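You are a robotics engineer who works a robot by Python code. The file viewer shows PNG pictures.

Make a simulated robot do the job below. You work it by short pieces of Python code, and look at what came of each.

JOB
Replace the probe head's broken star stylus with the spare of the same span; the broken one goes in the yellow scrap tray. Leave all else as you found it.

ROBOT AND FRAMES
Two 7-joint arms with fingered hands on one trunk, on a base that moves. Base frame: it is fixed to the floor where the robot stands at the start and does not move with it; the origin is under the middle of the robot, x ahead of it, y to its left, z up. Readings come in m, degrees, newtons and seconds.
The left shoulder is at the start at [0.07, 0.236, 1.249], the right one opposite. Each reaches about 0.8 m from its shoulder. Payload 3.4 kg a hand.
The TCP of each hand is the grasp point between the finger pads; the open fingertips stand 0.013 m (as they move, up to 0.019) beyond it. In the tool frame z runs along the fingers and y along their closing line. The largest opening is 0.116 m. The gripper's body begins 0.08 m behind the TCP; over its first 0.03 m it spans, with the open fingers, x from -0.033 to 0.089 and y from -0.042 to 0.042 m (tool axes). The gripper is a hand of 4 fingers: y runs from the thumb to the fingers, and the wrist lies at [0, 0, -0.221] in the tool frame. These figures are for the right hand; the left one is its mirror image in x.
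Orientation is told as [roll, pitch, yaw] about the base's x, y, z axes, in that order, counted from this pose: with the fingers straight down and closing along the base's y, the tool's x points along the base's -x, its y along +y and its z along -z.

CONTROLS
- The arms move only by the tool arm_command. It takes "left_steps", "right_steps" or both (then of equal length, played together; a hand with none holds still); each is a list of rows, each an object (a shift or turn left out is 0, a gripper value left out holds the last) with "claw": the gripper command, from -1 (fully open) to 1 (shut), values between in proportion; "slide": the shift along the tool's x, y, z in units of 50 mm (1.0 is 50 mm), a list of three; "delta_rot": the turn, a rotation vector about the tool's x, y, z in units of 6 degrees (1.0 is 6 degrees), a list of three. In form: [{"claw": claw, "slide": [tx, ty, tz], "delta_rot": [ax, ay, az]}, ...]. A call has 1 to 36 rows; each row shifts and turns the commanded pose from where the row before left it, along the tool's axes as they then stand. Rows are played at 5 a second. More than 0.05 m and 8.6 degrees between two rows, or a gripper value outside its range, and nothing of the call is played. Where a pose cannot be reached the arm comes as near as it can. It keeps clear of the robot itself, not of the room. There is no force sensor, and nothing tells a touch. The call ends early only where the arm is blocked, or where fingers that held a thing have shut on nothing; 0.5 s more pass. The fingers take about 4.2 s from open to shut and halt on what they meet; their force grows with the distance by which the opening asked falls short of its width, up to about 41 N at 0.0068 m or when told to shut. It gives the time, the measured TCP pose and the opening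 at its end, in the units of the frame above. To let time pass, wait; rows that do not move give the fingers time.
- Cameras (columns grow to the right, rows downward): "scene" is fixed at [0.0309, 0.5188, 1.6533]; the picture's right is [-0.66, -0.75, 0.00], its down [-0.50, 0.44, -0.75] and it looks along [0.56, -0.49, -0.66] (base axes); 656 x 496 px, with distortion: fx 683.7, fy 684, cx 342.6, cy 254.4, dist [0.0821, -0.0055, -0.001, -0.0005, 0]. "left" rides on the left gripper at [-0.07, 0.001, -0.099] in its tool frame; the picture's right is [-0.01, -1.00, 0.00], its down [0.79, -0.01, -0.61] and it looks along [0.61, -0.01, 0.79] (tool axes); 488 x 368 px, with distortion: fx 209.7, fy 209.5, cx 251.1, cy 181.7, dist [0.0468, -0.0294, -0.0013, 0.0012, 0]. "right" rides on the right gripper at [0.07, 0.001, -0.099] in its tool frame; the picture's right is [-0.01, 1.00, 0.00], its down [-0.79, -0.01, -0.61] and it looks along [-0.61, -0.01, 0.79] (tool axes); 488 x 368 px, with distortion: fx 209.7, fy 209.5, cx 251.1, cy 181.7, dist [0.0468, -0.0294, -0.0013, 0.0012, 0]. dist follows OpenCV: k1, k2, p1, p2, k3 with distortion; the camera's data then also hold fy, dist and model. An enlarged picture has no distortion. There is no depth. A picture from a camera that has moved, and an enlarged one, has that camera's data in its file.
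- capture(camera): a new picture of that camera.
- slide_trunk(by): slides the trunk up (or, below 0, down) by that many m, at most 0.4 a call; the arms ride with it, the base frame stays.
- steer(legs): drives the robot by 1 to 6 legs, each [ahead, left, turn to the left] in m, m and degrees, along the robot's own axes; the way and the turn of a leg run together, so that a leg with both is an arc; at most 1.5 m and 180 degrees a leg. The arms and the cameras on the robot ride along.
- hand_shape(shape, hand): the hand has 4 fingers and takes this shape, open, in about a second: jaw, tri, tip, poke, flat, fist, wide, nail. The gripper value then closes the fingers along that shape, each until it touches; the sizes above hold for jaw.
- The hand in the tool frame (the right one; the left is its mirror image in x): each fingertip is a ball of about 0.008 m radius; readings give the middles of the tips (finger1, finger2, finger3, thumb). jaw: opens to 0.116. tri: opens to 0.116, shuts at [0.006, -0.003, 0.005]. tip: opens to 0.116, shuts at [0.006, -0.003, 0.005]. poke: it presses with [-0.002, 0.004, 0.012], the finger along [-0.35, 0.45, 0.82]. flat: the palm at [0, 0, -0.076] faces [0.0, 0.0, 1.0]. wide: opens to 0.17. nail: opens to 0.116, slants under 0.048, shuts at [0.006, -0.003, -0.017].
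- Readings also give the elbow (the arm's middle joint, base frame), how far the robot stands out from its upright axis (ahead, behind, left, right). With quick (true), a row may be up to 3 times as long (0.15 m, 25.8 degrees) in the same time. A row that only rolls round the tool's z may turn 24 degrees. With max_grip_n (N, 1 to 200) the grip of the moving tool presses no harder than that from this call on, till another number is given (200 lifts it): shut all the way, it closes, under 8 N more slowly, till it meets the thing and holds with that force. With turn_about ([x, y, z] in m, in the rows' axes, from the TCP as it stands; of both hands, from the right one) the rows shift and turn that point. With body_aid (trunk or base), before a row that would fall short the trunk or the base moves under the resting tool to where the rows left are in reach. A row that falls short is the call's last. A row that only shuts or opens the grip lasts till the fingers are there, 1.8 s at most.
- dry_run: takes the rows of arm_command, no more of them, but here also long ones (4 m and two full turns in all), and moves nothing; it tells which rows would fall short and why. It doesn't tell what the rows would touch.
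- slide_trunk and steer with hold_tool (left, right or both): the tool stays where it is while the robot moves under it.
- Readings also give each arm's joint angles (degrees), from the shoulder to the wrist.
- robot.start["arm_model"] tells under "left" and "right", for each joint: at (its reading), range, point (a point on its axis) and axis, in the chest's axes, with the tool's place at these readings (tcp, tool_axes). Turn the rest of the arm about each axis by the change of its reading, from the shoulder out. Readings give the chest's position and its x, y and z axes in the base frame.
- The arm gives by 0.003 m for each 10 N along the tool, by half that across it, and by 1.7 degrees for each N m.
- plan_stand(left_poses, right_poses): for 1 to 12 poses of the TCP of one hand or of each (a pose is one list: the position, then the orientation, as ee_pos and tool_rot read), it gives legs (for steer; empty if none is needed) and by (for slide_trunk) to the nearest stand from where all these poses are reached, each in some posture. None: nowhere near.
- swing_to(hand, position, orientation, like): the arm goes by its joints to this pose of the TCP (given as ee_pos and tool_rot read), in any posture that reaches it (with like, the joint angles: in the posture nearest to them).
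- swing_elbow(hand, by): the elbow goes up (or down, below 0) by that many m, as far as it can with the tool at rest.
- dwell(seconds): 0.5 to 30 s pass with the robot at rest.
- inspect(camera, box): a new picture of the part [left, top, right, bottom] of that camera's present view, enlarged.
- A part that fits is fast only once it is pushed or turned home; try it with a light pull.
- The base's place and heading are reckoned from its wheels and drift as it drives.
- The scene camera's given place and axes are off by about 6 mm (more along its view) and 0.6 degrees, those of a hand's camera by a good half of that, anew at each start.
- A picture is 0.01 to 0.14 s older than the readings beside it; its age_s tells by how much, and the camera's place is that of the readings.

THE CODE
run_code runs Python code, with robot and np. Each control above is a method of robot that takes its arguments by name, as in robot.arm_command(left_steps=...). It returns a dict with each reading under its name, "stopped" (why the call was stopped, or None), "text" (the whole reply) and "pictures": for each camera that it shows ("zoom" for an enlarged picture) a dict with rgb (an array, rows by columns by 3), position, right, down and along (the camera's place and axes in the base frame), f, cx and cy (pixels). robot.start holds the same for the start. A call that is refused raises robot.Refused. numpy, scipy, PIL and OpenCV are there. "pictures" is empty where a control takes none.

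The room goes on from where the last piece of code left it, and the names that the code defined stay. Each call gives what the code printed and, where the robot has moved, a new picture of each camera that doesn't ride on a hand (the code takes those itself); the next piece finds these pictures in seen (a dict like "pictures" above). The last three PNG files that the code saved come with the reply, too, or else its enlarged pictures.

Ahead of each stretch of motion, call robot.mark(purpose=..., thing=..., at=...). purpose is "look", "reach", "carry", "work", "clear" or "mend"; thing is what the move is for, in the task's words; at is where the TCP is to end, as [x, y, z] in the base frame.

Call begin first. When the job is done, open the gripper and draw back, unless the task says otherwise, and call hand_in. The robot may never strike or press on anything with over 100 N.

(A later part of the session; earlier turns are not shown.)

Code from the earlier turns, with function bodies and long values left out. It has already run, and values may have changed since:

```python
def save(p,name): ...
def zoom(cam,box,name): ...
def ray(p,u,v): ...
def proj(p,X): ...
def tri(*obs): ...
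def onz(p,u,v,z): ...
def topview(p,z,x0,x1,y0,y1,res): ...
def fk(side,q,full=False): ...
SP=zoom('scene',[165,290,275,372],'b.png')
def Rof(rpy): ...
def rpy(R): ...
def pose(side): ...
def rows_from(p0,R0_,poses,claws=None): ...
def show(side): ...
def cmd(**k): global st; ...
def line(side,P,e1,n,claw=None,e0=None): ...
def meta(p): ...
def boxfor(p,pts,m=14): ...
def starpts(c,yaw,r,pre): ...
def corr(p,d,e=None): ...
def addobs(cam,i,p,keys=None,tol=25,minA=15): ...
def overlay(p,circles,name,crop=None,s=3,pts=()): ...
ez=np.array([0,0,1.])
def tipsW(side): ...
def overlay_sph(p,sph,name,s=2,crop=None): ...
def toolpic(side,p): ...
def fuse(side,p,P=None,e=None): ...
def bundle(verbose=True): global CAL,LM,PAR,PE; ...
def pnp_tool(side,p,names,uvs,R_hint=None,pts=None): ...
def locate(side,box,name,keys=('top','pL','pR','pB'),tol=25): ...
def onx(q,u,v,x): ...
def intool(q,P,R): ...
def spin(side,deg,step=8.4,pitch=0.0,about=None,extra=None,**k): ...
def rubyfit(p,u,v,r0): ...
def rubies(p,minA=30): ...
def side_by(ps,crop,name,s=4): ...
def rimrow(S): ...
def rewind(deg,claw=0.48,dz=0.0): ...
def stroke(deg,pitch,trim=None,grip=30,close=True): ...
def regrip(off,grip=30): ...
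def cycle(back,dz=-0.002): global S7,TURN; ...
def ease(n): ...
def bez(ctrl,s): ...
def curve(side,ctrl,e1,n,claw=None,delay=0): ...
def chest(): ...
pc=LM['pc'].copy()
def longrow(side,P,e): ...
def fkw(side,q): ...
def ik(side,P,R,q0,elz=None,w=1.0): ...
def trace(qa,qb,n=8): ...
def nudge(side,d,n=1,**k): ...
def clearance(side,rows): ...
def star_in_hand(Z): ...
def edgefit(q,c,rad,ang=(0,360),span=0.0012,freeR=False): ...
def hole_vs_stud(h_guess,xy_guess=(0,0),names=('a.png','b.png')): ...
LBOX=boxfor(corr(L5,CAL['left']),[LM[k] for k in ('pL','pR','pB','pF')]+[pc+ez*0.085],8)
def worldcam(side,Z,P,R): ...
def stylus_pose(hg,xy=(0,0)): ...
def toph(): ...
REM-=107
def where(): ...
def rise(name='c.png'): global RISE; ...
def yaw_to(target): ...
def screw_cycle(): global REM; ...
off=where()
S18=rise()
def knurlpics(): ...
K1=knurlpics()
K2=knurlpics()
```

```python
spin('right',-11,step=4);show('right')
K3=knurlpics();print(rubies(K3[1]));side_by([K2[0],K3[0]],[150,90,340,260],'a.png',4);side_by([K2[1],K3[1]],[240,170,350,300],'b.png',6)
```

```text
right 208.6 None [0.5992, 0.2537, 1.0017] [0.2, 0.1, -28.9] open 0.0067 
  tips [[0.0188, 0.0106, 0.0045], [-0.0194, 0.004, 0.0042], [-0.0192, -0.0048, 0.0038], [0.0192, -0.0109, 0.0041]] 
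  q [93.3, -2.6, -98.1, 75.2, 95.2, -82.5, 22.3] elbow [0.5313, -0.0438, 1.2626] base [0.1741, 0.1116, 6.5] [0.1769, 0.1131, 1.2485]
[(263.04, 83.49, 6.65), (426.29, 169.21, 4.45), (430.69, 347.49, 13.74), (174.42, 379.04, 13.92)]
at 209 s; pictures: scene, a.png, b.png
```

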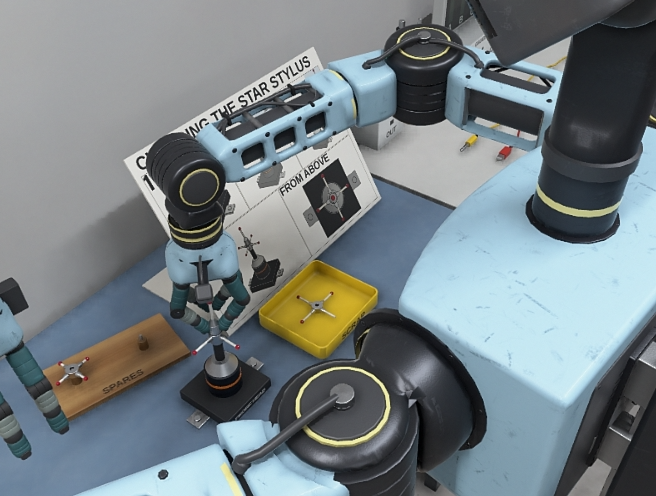

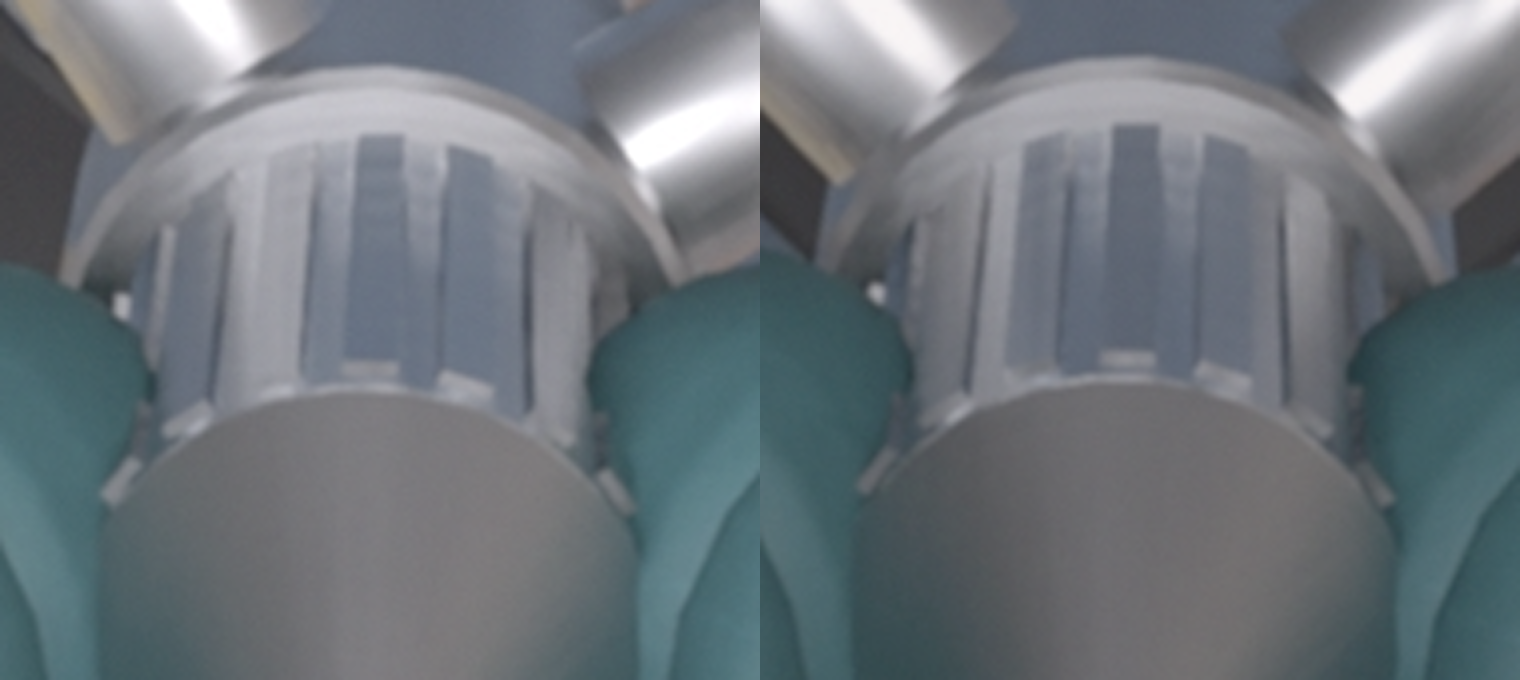

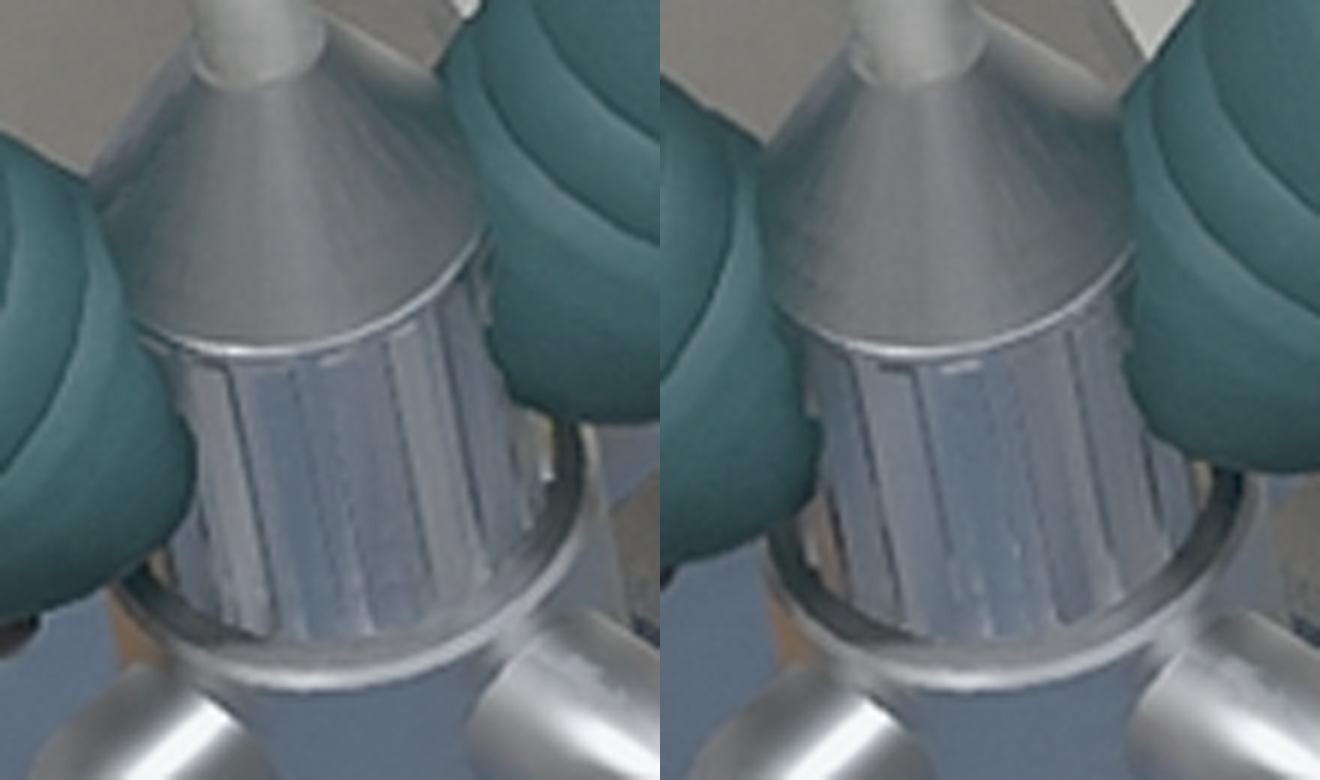

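```python
spin('right',-30,step=5);show('right')
K4=knurlpics();print(rubies(K4[1]));side_by([K3[0],K4[0]],[150,90,340,260],'a.png',4);side_by([K3[1],K4[1]],[240,170,350,300],'b.png',6)
```

```text
right 210.3 None [0.5924, 0.2471, 1.0023] [0.2, 0.2, -58.9] open 0.0067 
  tips [[0.0188, 0.0106, 0.0045], [-0.0194, 0.004, 0.0042], [-0.0192, -0.0048, 0.0038], [0.0192, -0.0109, 0.0041]] 
  q [94.2, -0.7, -98.9, 78.9, 95.7, -81.6, 54.0] elbow [0.5343, -0.0558, 1.2644] base [0.1741, 0.1117, 6.5] [0.1771, 0.1131, 1.2485]
[(261.62, 71.41, 18.87), (170.92, 193.34, 9.24), (430.2, 348.06, 13.74), (173.9, 378.81, 13.89)]
at 210 s; pictures: scene, a.png, b.png
```

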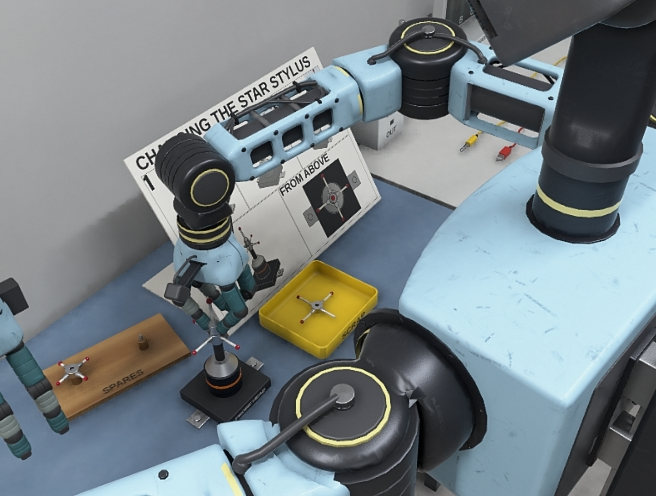

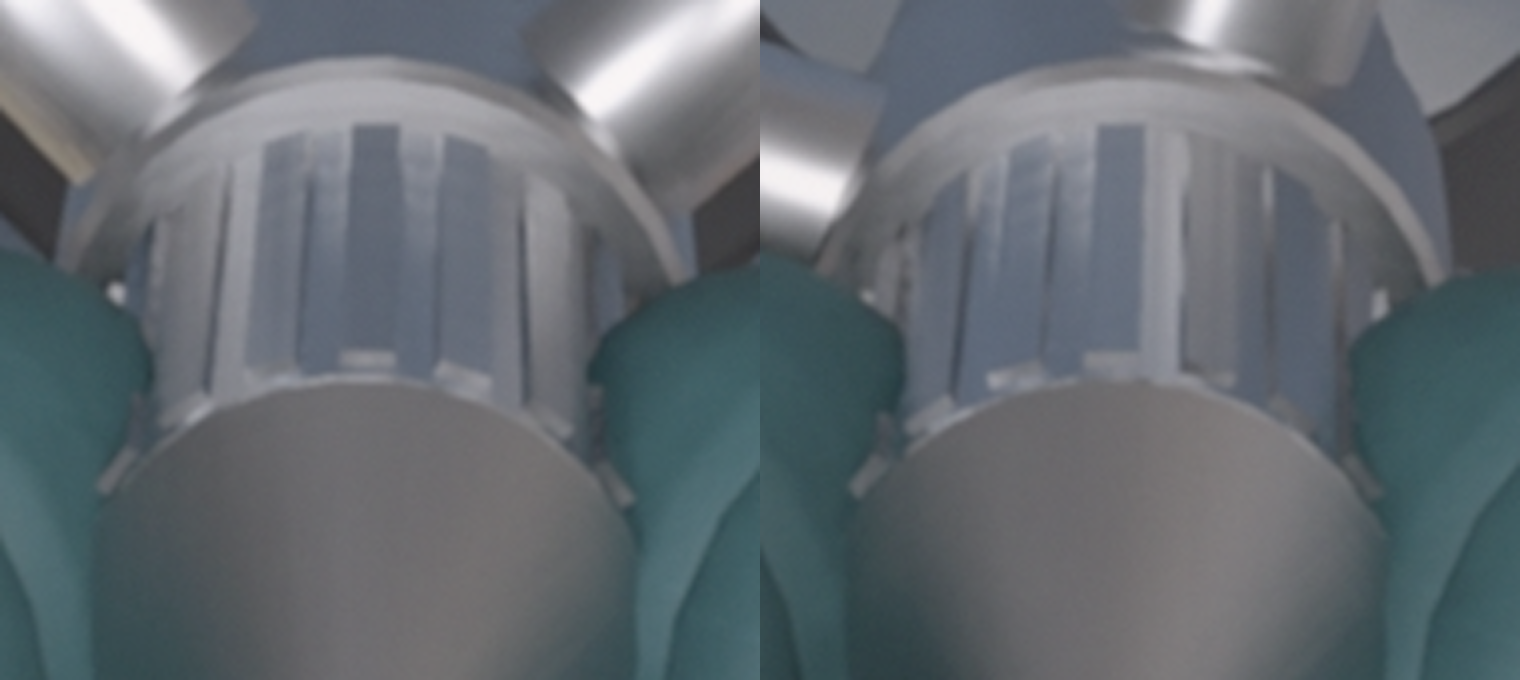

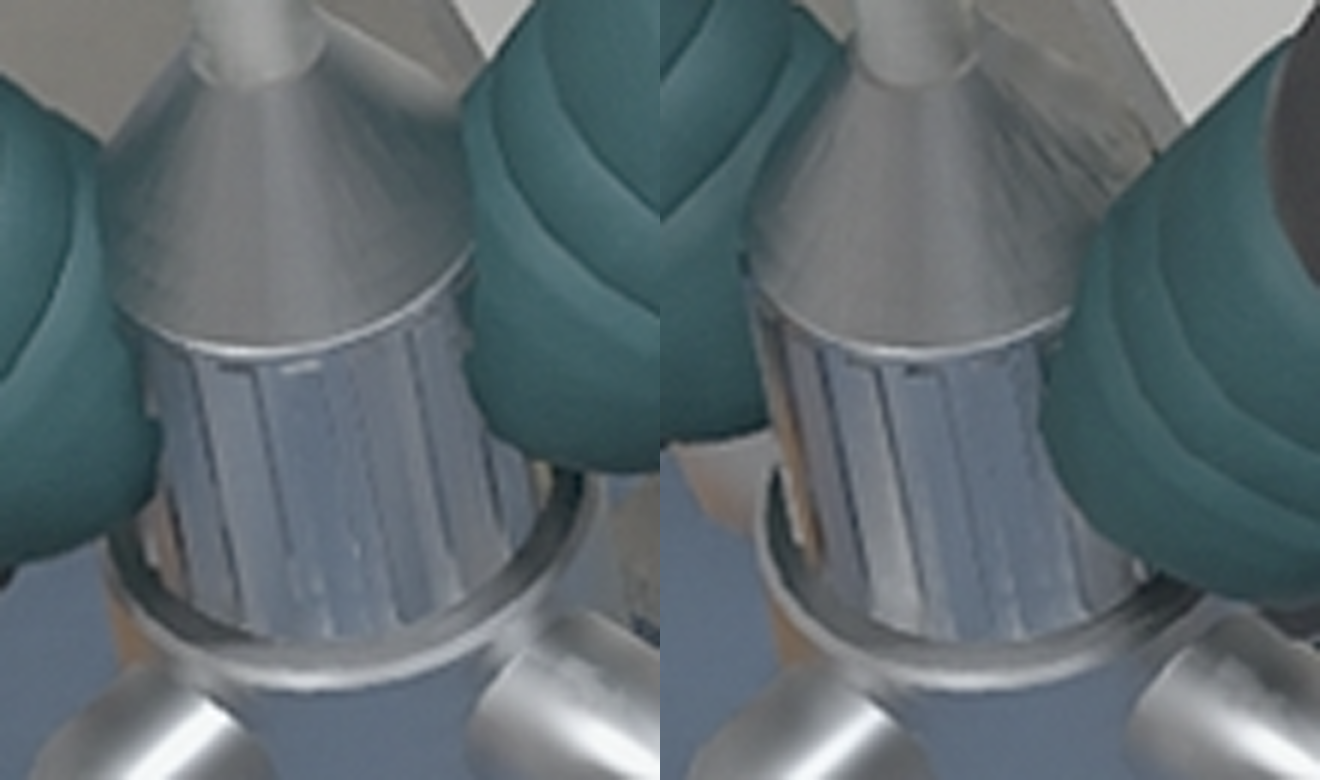

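```python
spin('right',-14,step=4);show('right')
K5=knurlpics();print(rubies(K5[1]));side_by([K4[0],K5[0]],[150,90,340,260],'a.png',4);side_by([K4[1],K5[1]],[240,170,350,300],'b.png',6)
```

```text
right 211.5 None [0.588, 0.2449, 1.0023] [0.0, -0.1, -72.7] open 0.0067 
  tips [[0.0188, 0.0106, 0.0045], [-0.0194, 0.004, 0.0042], [-0.0192, -0.0048, 0.0038], [0.0192, -0.0109, 0.0041]] 
  q [95.5, -0.6, -100.0, 80.1, 97.0, -81.0, 68.6] elbow [0.5374, -0.0542, 1.2692] base [0.1741, 0.1117, 6.5] [0.1762, 0.1135, 1.2475]
[(261.16, 71.48, 18.54), (175.85, 191.46, 13.46), (430.01, 348.28, 13.74), (173.69, 378.69, 13.91)]
at 211 s; pictures: scene, a.png, b.png
```

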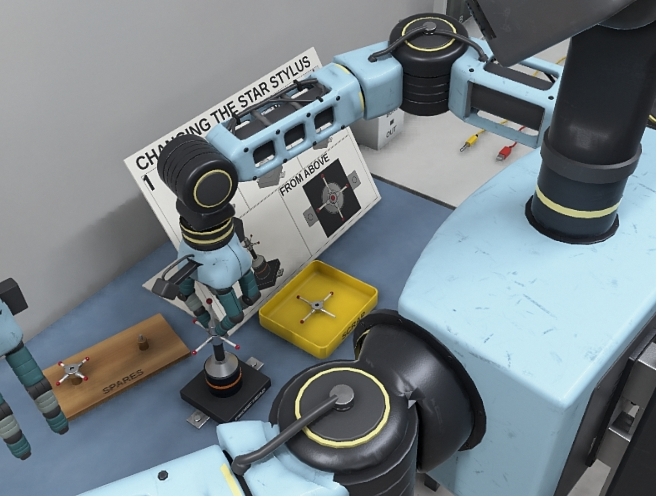

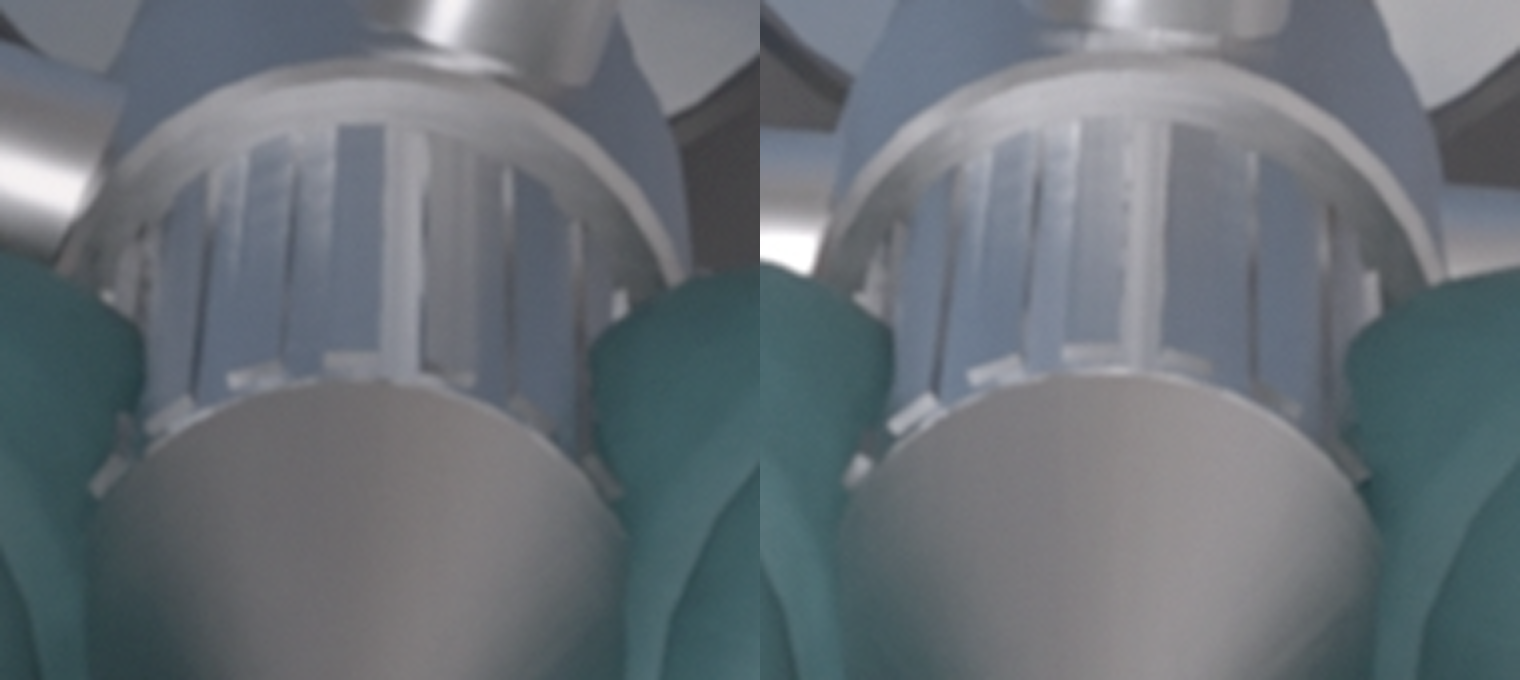

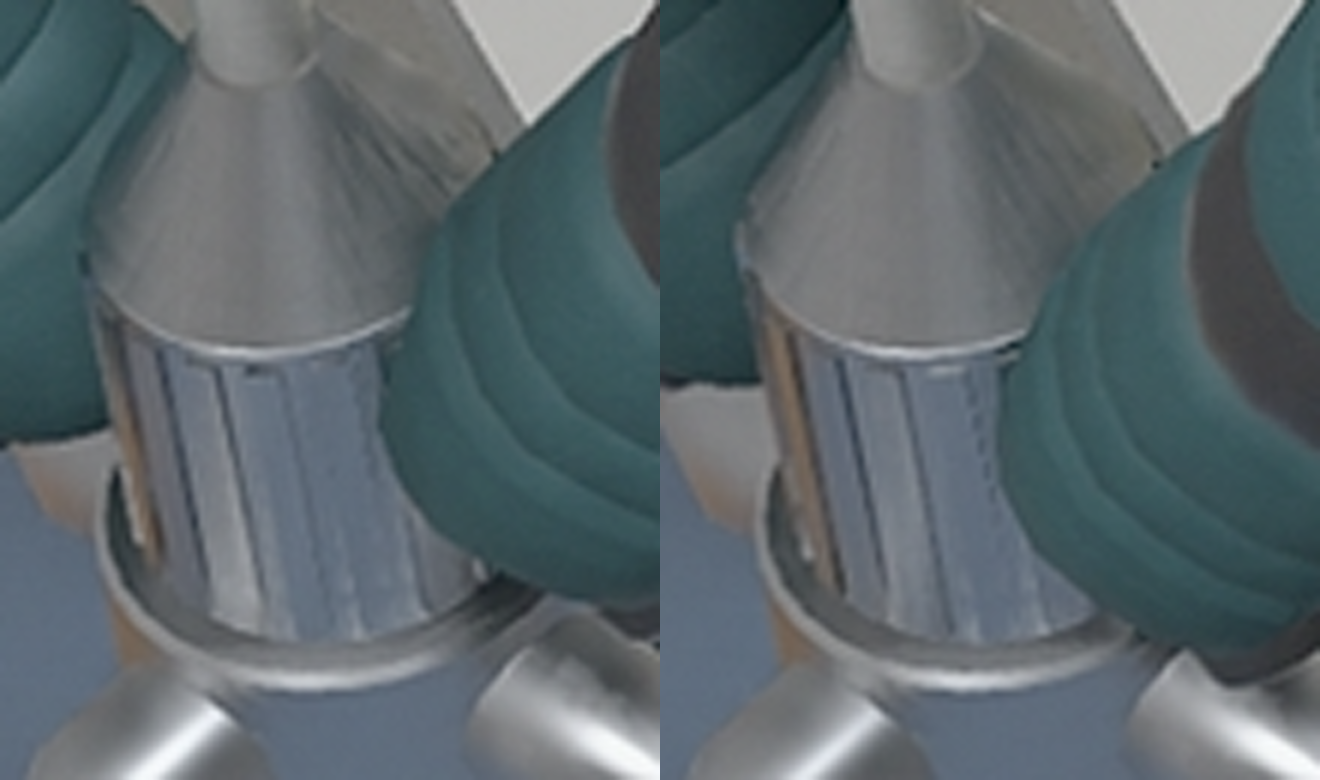

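```python
nudge('right',[0,0,-0.0025],2);show('right')
K6=knurlpics();print(rubies(K6[1]));side_by([K5[1],K6[1]],[240,170,350,300],'b.png',6)
```

```text
right 212.0 None [0.5882, 0.2448, 1.0027] [0.0, -0.2, -72.5] open 0.0066 
  tips [[0.0188, 0.0106, 0.0045], [-0.0194, 0.004, 0.0042], [-0.0192, -0.0048, 0.0038], [0.0192, -0.0109, 0.0041]] 
  q [95.5, -0.6, -99.9, 80.1, 97.0, -81.2, 68.5] elbow [0.537, -0.0576, 1.2691] base [0.174, 0.1117, 6.5] [0.1763, 0.1137, 1.2475]
[(261.12, 71.54, 18.45), (175.85, 191.43, 13.46), (430.0, 348.25, 13.73), (173.7, 378.66, 13.9)]
at 212 s; pictures: scene, b.png
```

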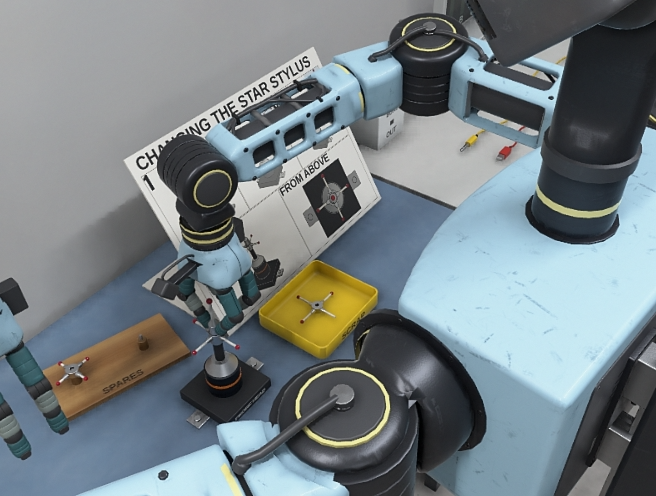

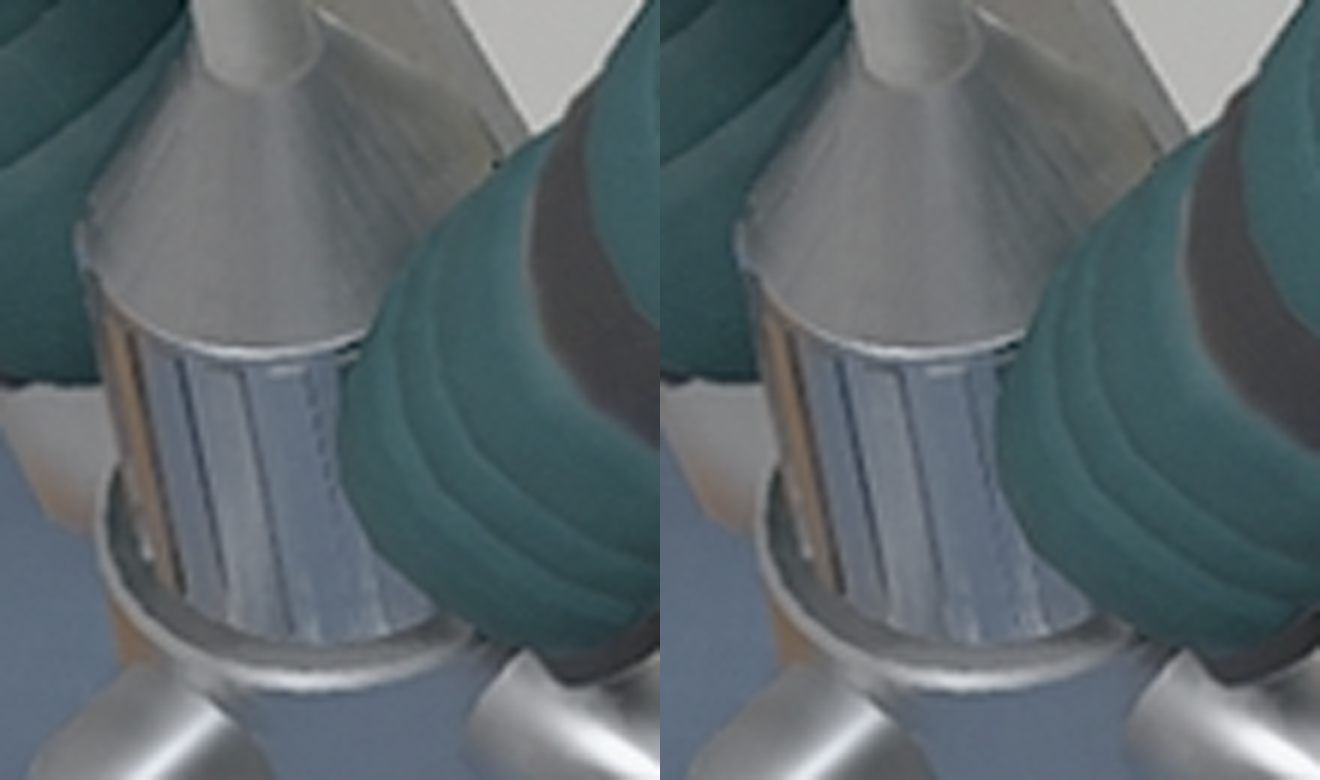

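```python
robot.mark(purpose='clear',thing='centre stylus',at=[0.54,0.10,1.16])
cmd(right_steps=[{'claw':0.42}]);show('right')
K7=knurlpics();print(rubies(K7[1]));side_by([SP,K6[1],K7[1]],[240,170,350,330],'b.png',4);save(K7[2],'c.png')
```

```text
right 213.3 None [0.5885, 0.2437, 1.007] [0.0, 0.0, -72.7] open 0.0349 
  tips [[0.0199, 0.0254, 0.0036], [-0.0193, 0.0245, 0.0046], [-0.0191, -0.0243, 0.0047], [0.0184, -0.0253, 0.0044]] 
  q [95.7, -0.5, -99.7, 80.1, 97.2, -81.3, 68.6] elbow [0.5318, -0.0553, 1.2721] base [0.1741, 0.1116, 6.5] [0.1752, 0.113, 1.2483]
[(261.69, 71.19, 18.87), (171.27, 192.41, 9.84), (430.29, 347.91, 13.76), (173.97, 378.81, 13.92)]
at 213 s; pictures: scene, b.png, c.png
```

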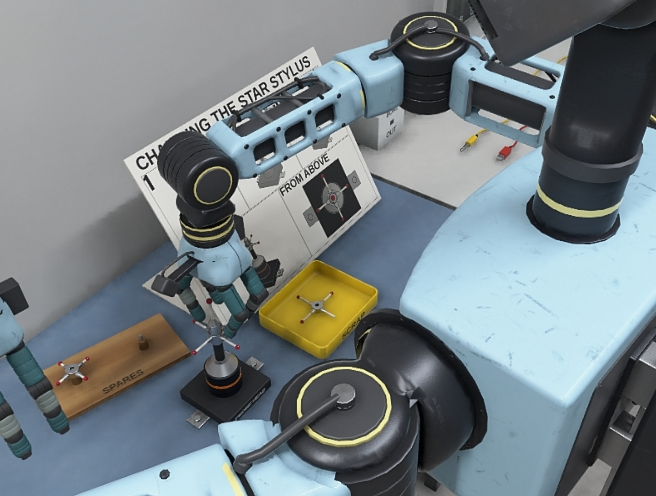

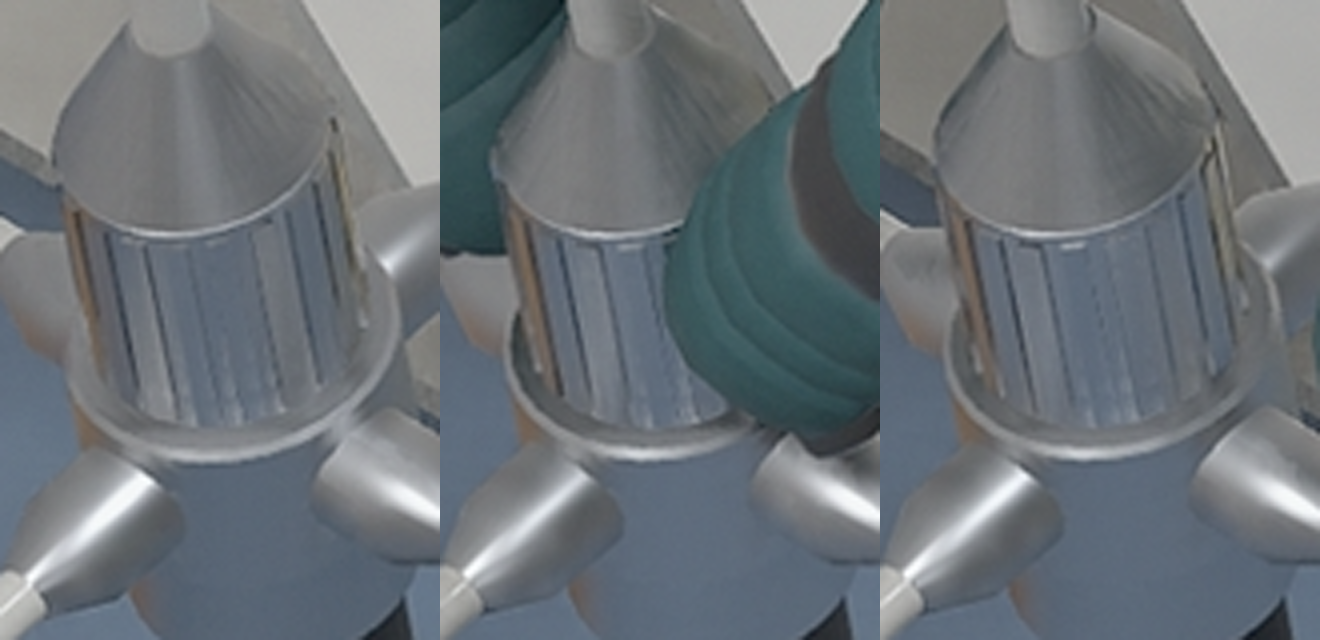

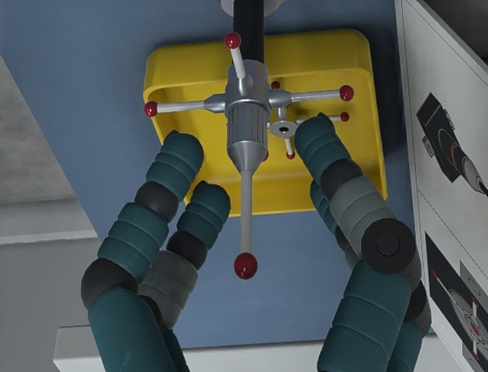

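```python
p0,_=pose('right')
rows=curve('right',[p0+ez*0.10,p0+ez*0.16,p0+[-0.01,-0.04,0.16],[0.53,0.07,1.17]],[0,0,-72.7],16,claw=-1)
c=clearance('right',rows);print(c[:8].round(3));d=robot.dry_run(right_steps=rows)['text'];print(d);assert 'short' not in d
robot.mark(purpose='clear',thing='centre stylus',at=[0.53,0.07,1.17])
cmd(right_steps=rows);show('right');show('left')
SF=rise('a.png');qf=corr(SF,CAL['scene'])
W=[onz(qf,u,v,pc[2]) for u,v,r_ in rubies(SF) if r_<16];cW=np.mean(W,0)
print('centre',cW-pc,'radii',[round(np.linalg.norm(w-cW),4) for w in W],'angles',[round(np.degrees(np.arctan2(*(w-cW)[[1,0]]))%90,1) for w in W])
zoom('scene',[250,250,390,365],'b.png');zoom('scene',[20,300,210,445],'c.png');
```

```text
[[0.588 0.244 1.021 0.104 0.008 0.288]
 [0.588 0.244 1.039 0.112 0.025 0.349]
 [0.588 0.243 1.058 0.121 0.044 0.384]
 [0.588 0.242 1.078 0.13  0.064 0.395]
 [0.588 0.24  1.097 0.14  0.083 0.385]
 [0.587 0.237 1.114 0.149 0.1   0.358]
 [0.585 0.231 1.13  0.158 0.116 0.327]
 [0.582 0.223 1.142 0.168 0.129 0.305]]
every row is in reach
right fingertips at the last pose, as now bent (base frame): [[0.548, 0.096, 1.164], [0.558, 0.06, 1.164], [0.513, 0.045, 1.164], [0.501, 0.08, 1.164]]
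right 217.1 None [0.5309, 0.0712, 1.1673] [0.1, 0.1, -72.7] open 0.1156 
  tips [[0.0188, 0.0656, 0.0057], [-0.0186, 0.0656, 0.0048], [-0.0193, -0.0654, 0.005], [0.0189, -0.0664, 0.005]] 
  q [111.0, 36.2, -83.9, 117.6, 113.5, -97.9, 73.0] elbow [0.502, -0.2291, 1.3354] base [0.1741, 0.1117, 6.5] [0.1751, 0.1135, 1.2484]
left 217.1 None [0.5654, 0.5002, 1.0897] [-0.2, 0.2, 94.2] open 0.116 
  tips [[-0.0189, 0.0661, 0.0051], [0.0178, 0.0656, 0.0053], [0.0185, -0.0663, 0.005], [-0.0189, -0.0661, 0.0055]] 
  q [88.1, 74.6, -76.6, 109.6, -86.7, 100.7, 33.2] elbow [0.2871, 0.6173, 1.2541] base [0.1741, 0.1117, 6.5] [0.1751, 0.1135, 1.2484]
[(261.56, 71.05, 18.88), (420.88, 162.67, 12.7), (175.53, 191.54, 13.41), (430.27, 347.85, 13.78), (174.01, 378.78, 13.93)]
rise mm -0.021
centre [ 0.0001 -0.0001 -0.    ] radii [np.float64(0.038), np.float64(0.0379), np.float64(0.038), np.float64(0.0379)] angles [np.float64(12.9), np.float64(12.8), np.float64(12.7), np.float64(12.9)]
at 217 s; pictures: scene, a.png, b.png, c.png
```

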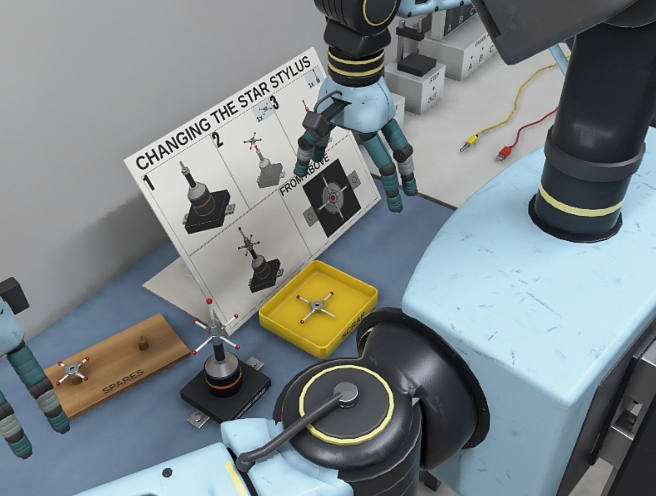

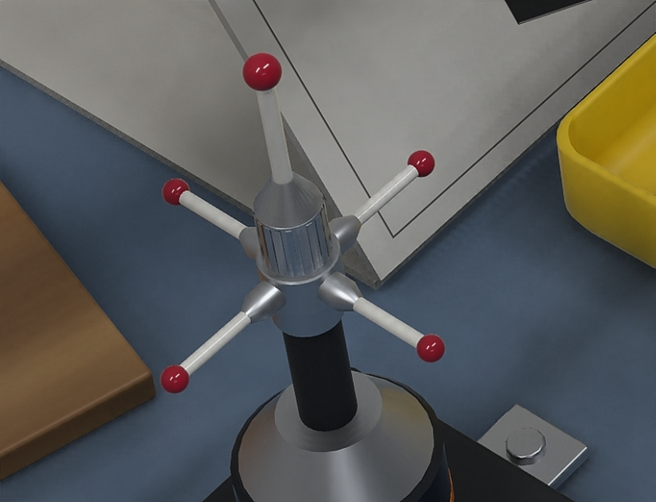

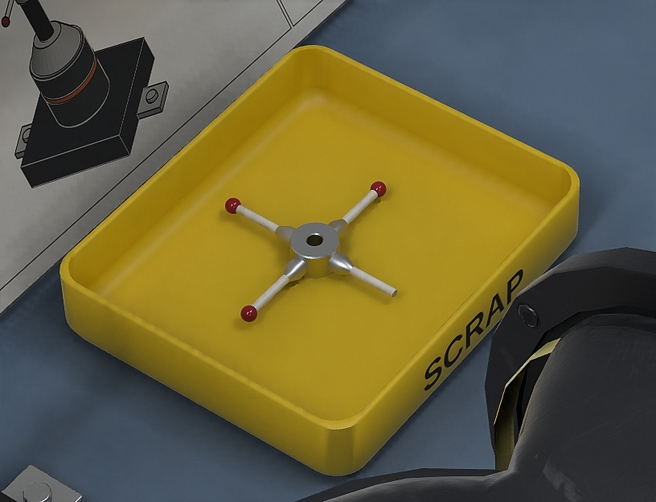

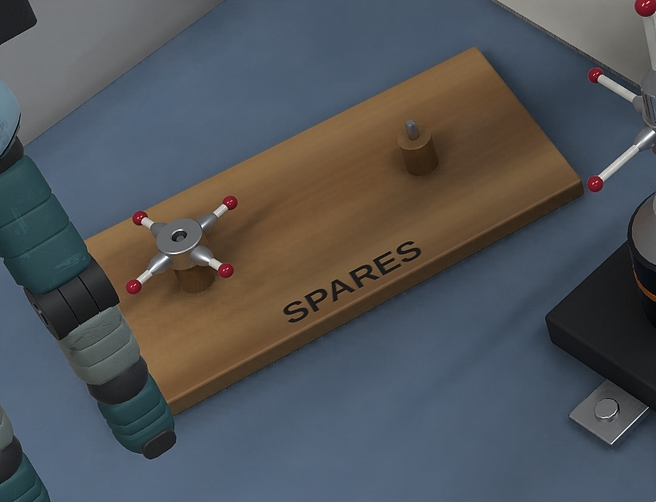

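```python
st=robot.dwell(seconds=3)
SG=rise('x.png');side_by([SP,K7[1],SF,SG],[245,190,345,295],'a.png',4)
```

```text
[(261.59, 71.04, 18.89), (420.89, 162.66, 12.69), (175.56, 191.58, 13.43), (430.29, 347.87, 13.77), (174.0, 378.76, 13.94)]
rise mm -0.02
at 220 s; pictures: scene, x.png, a.png
```

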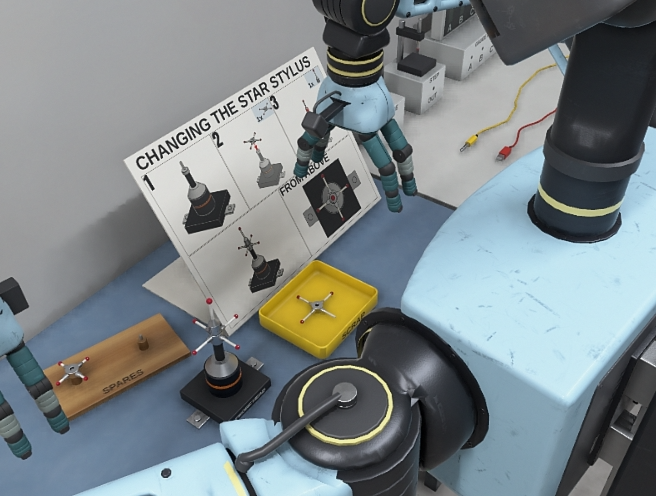

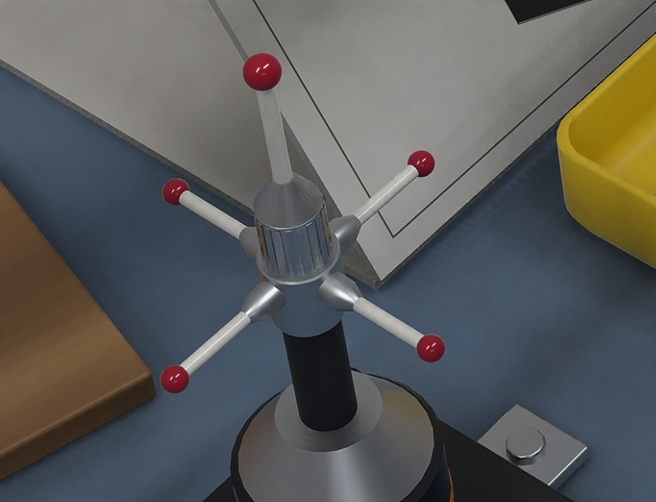

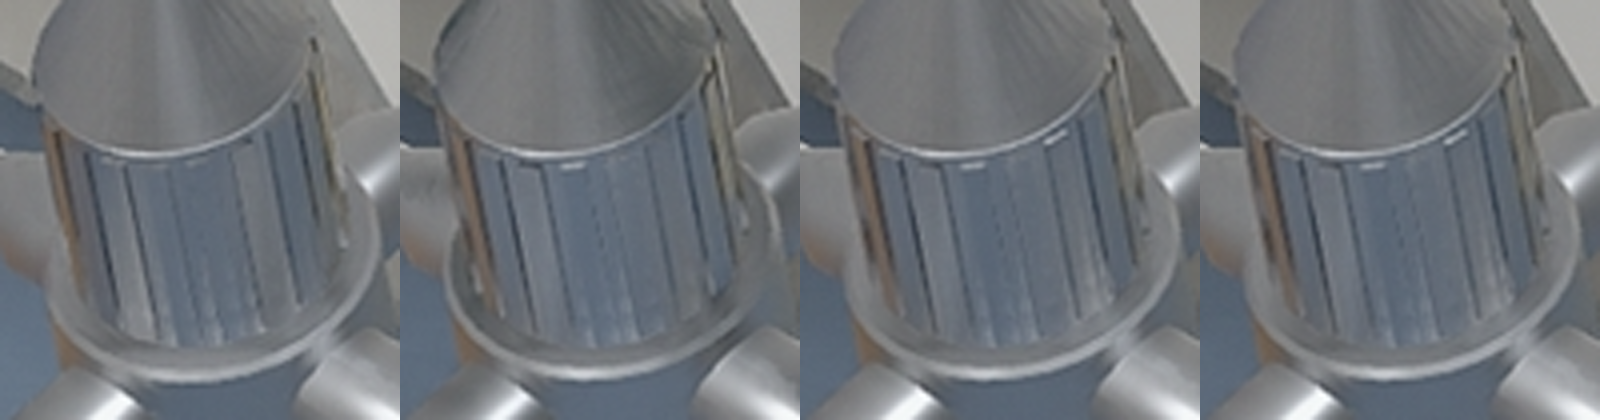

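Request:
hand_in()

```text
Handed in.
```

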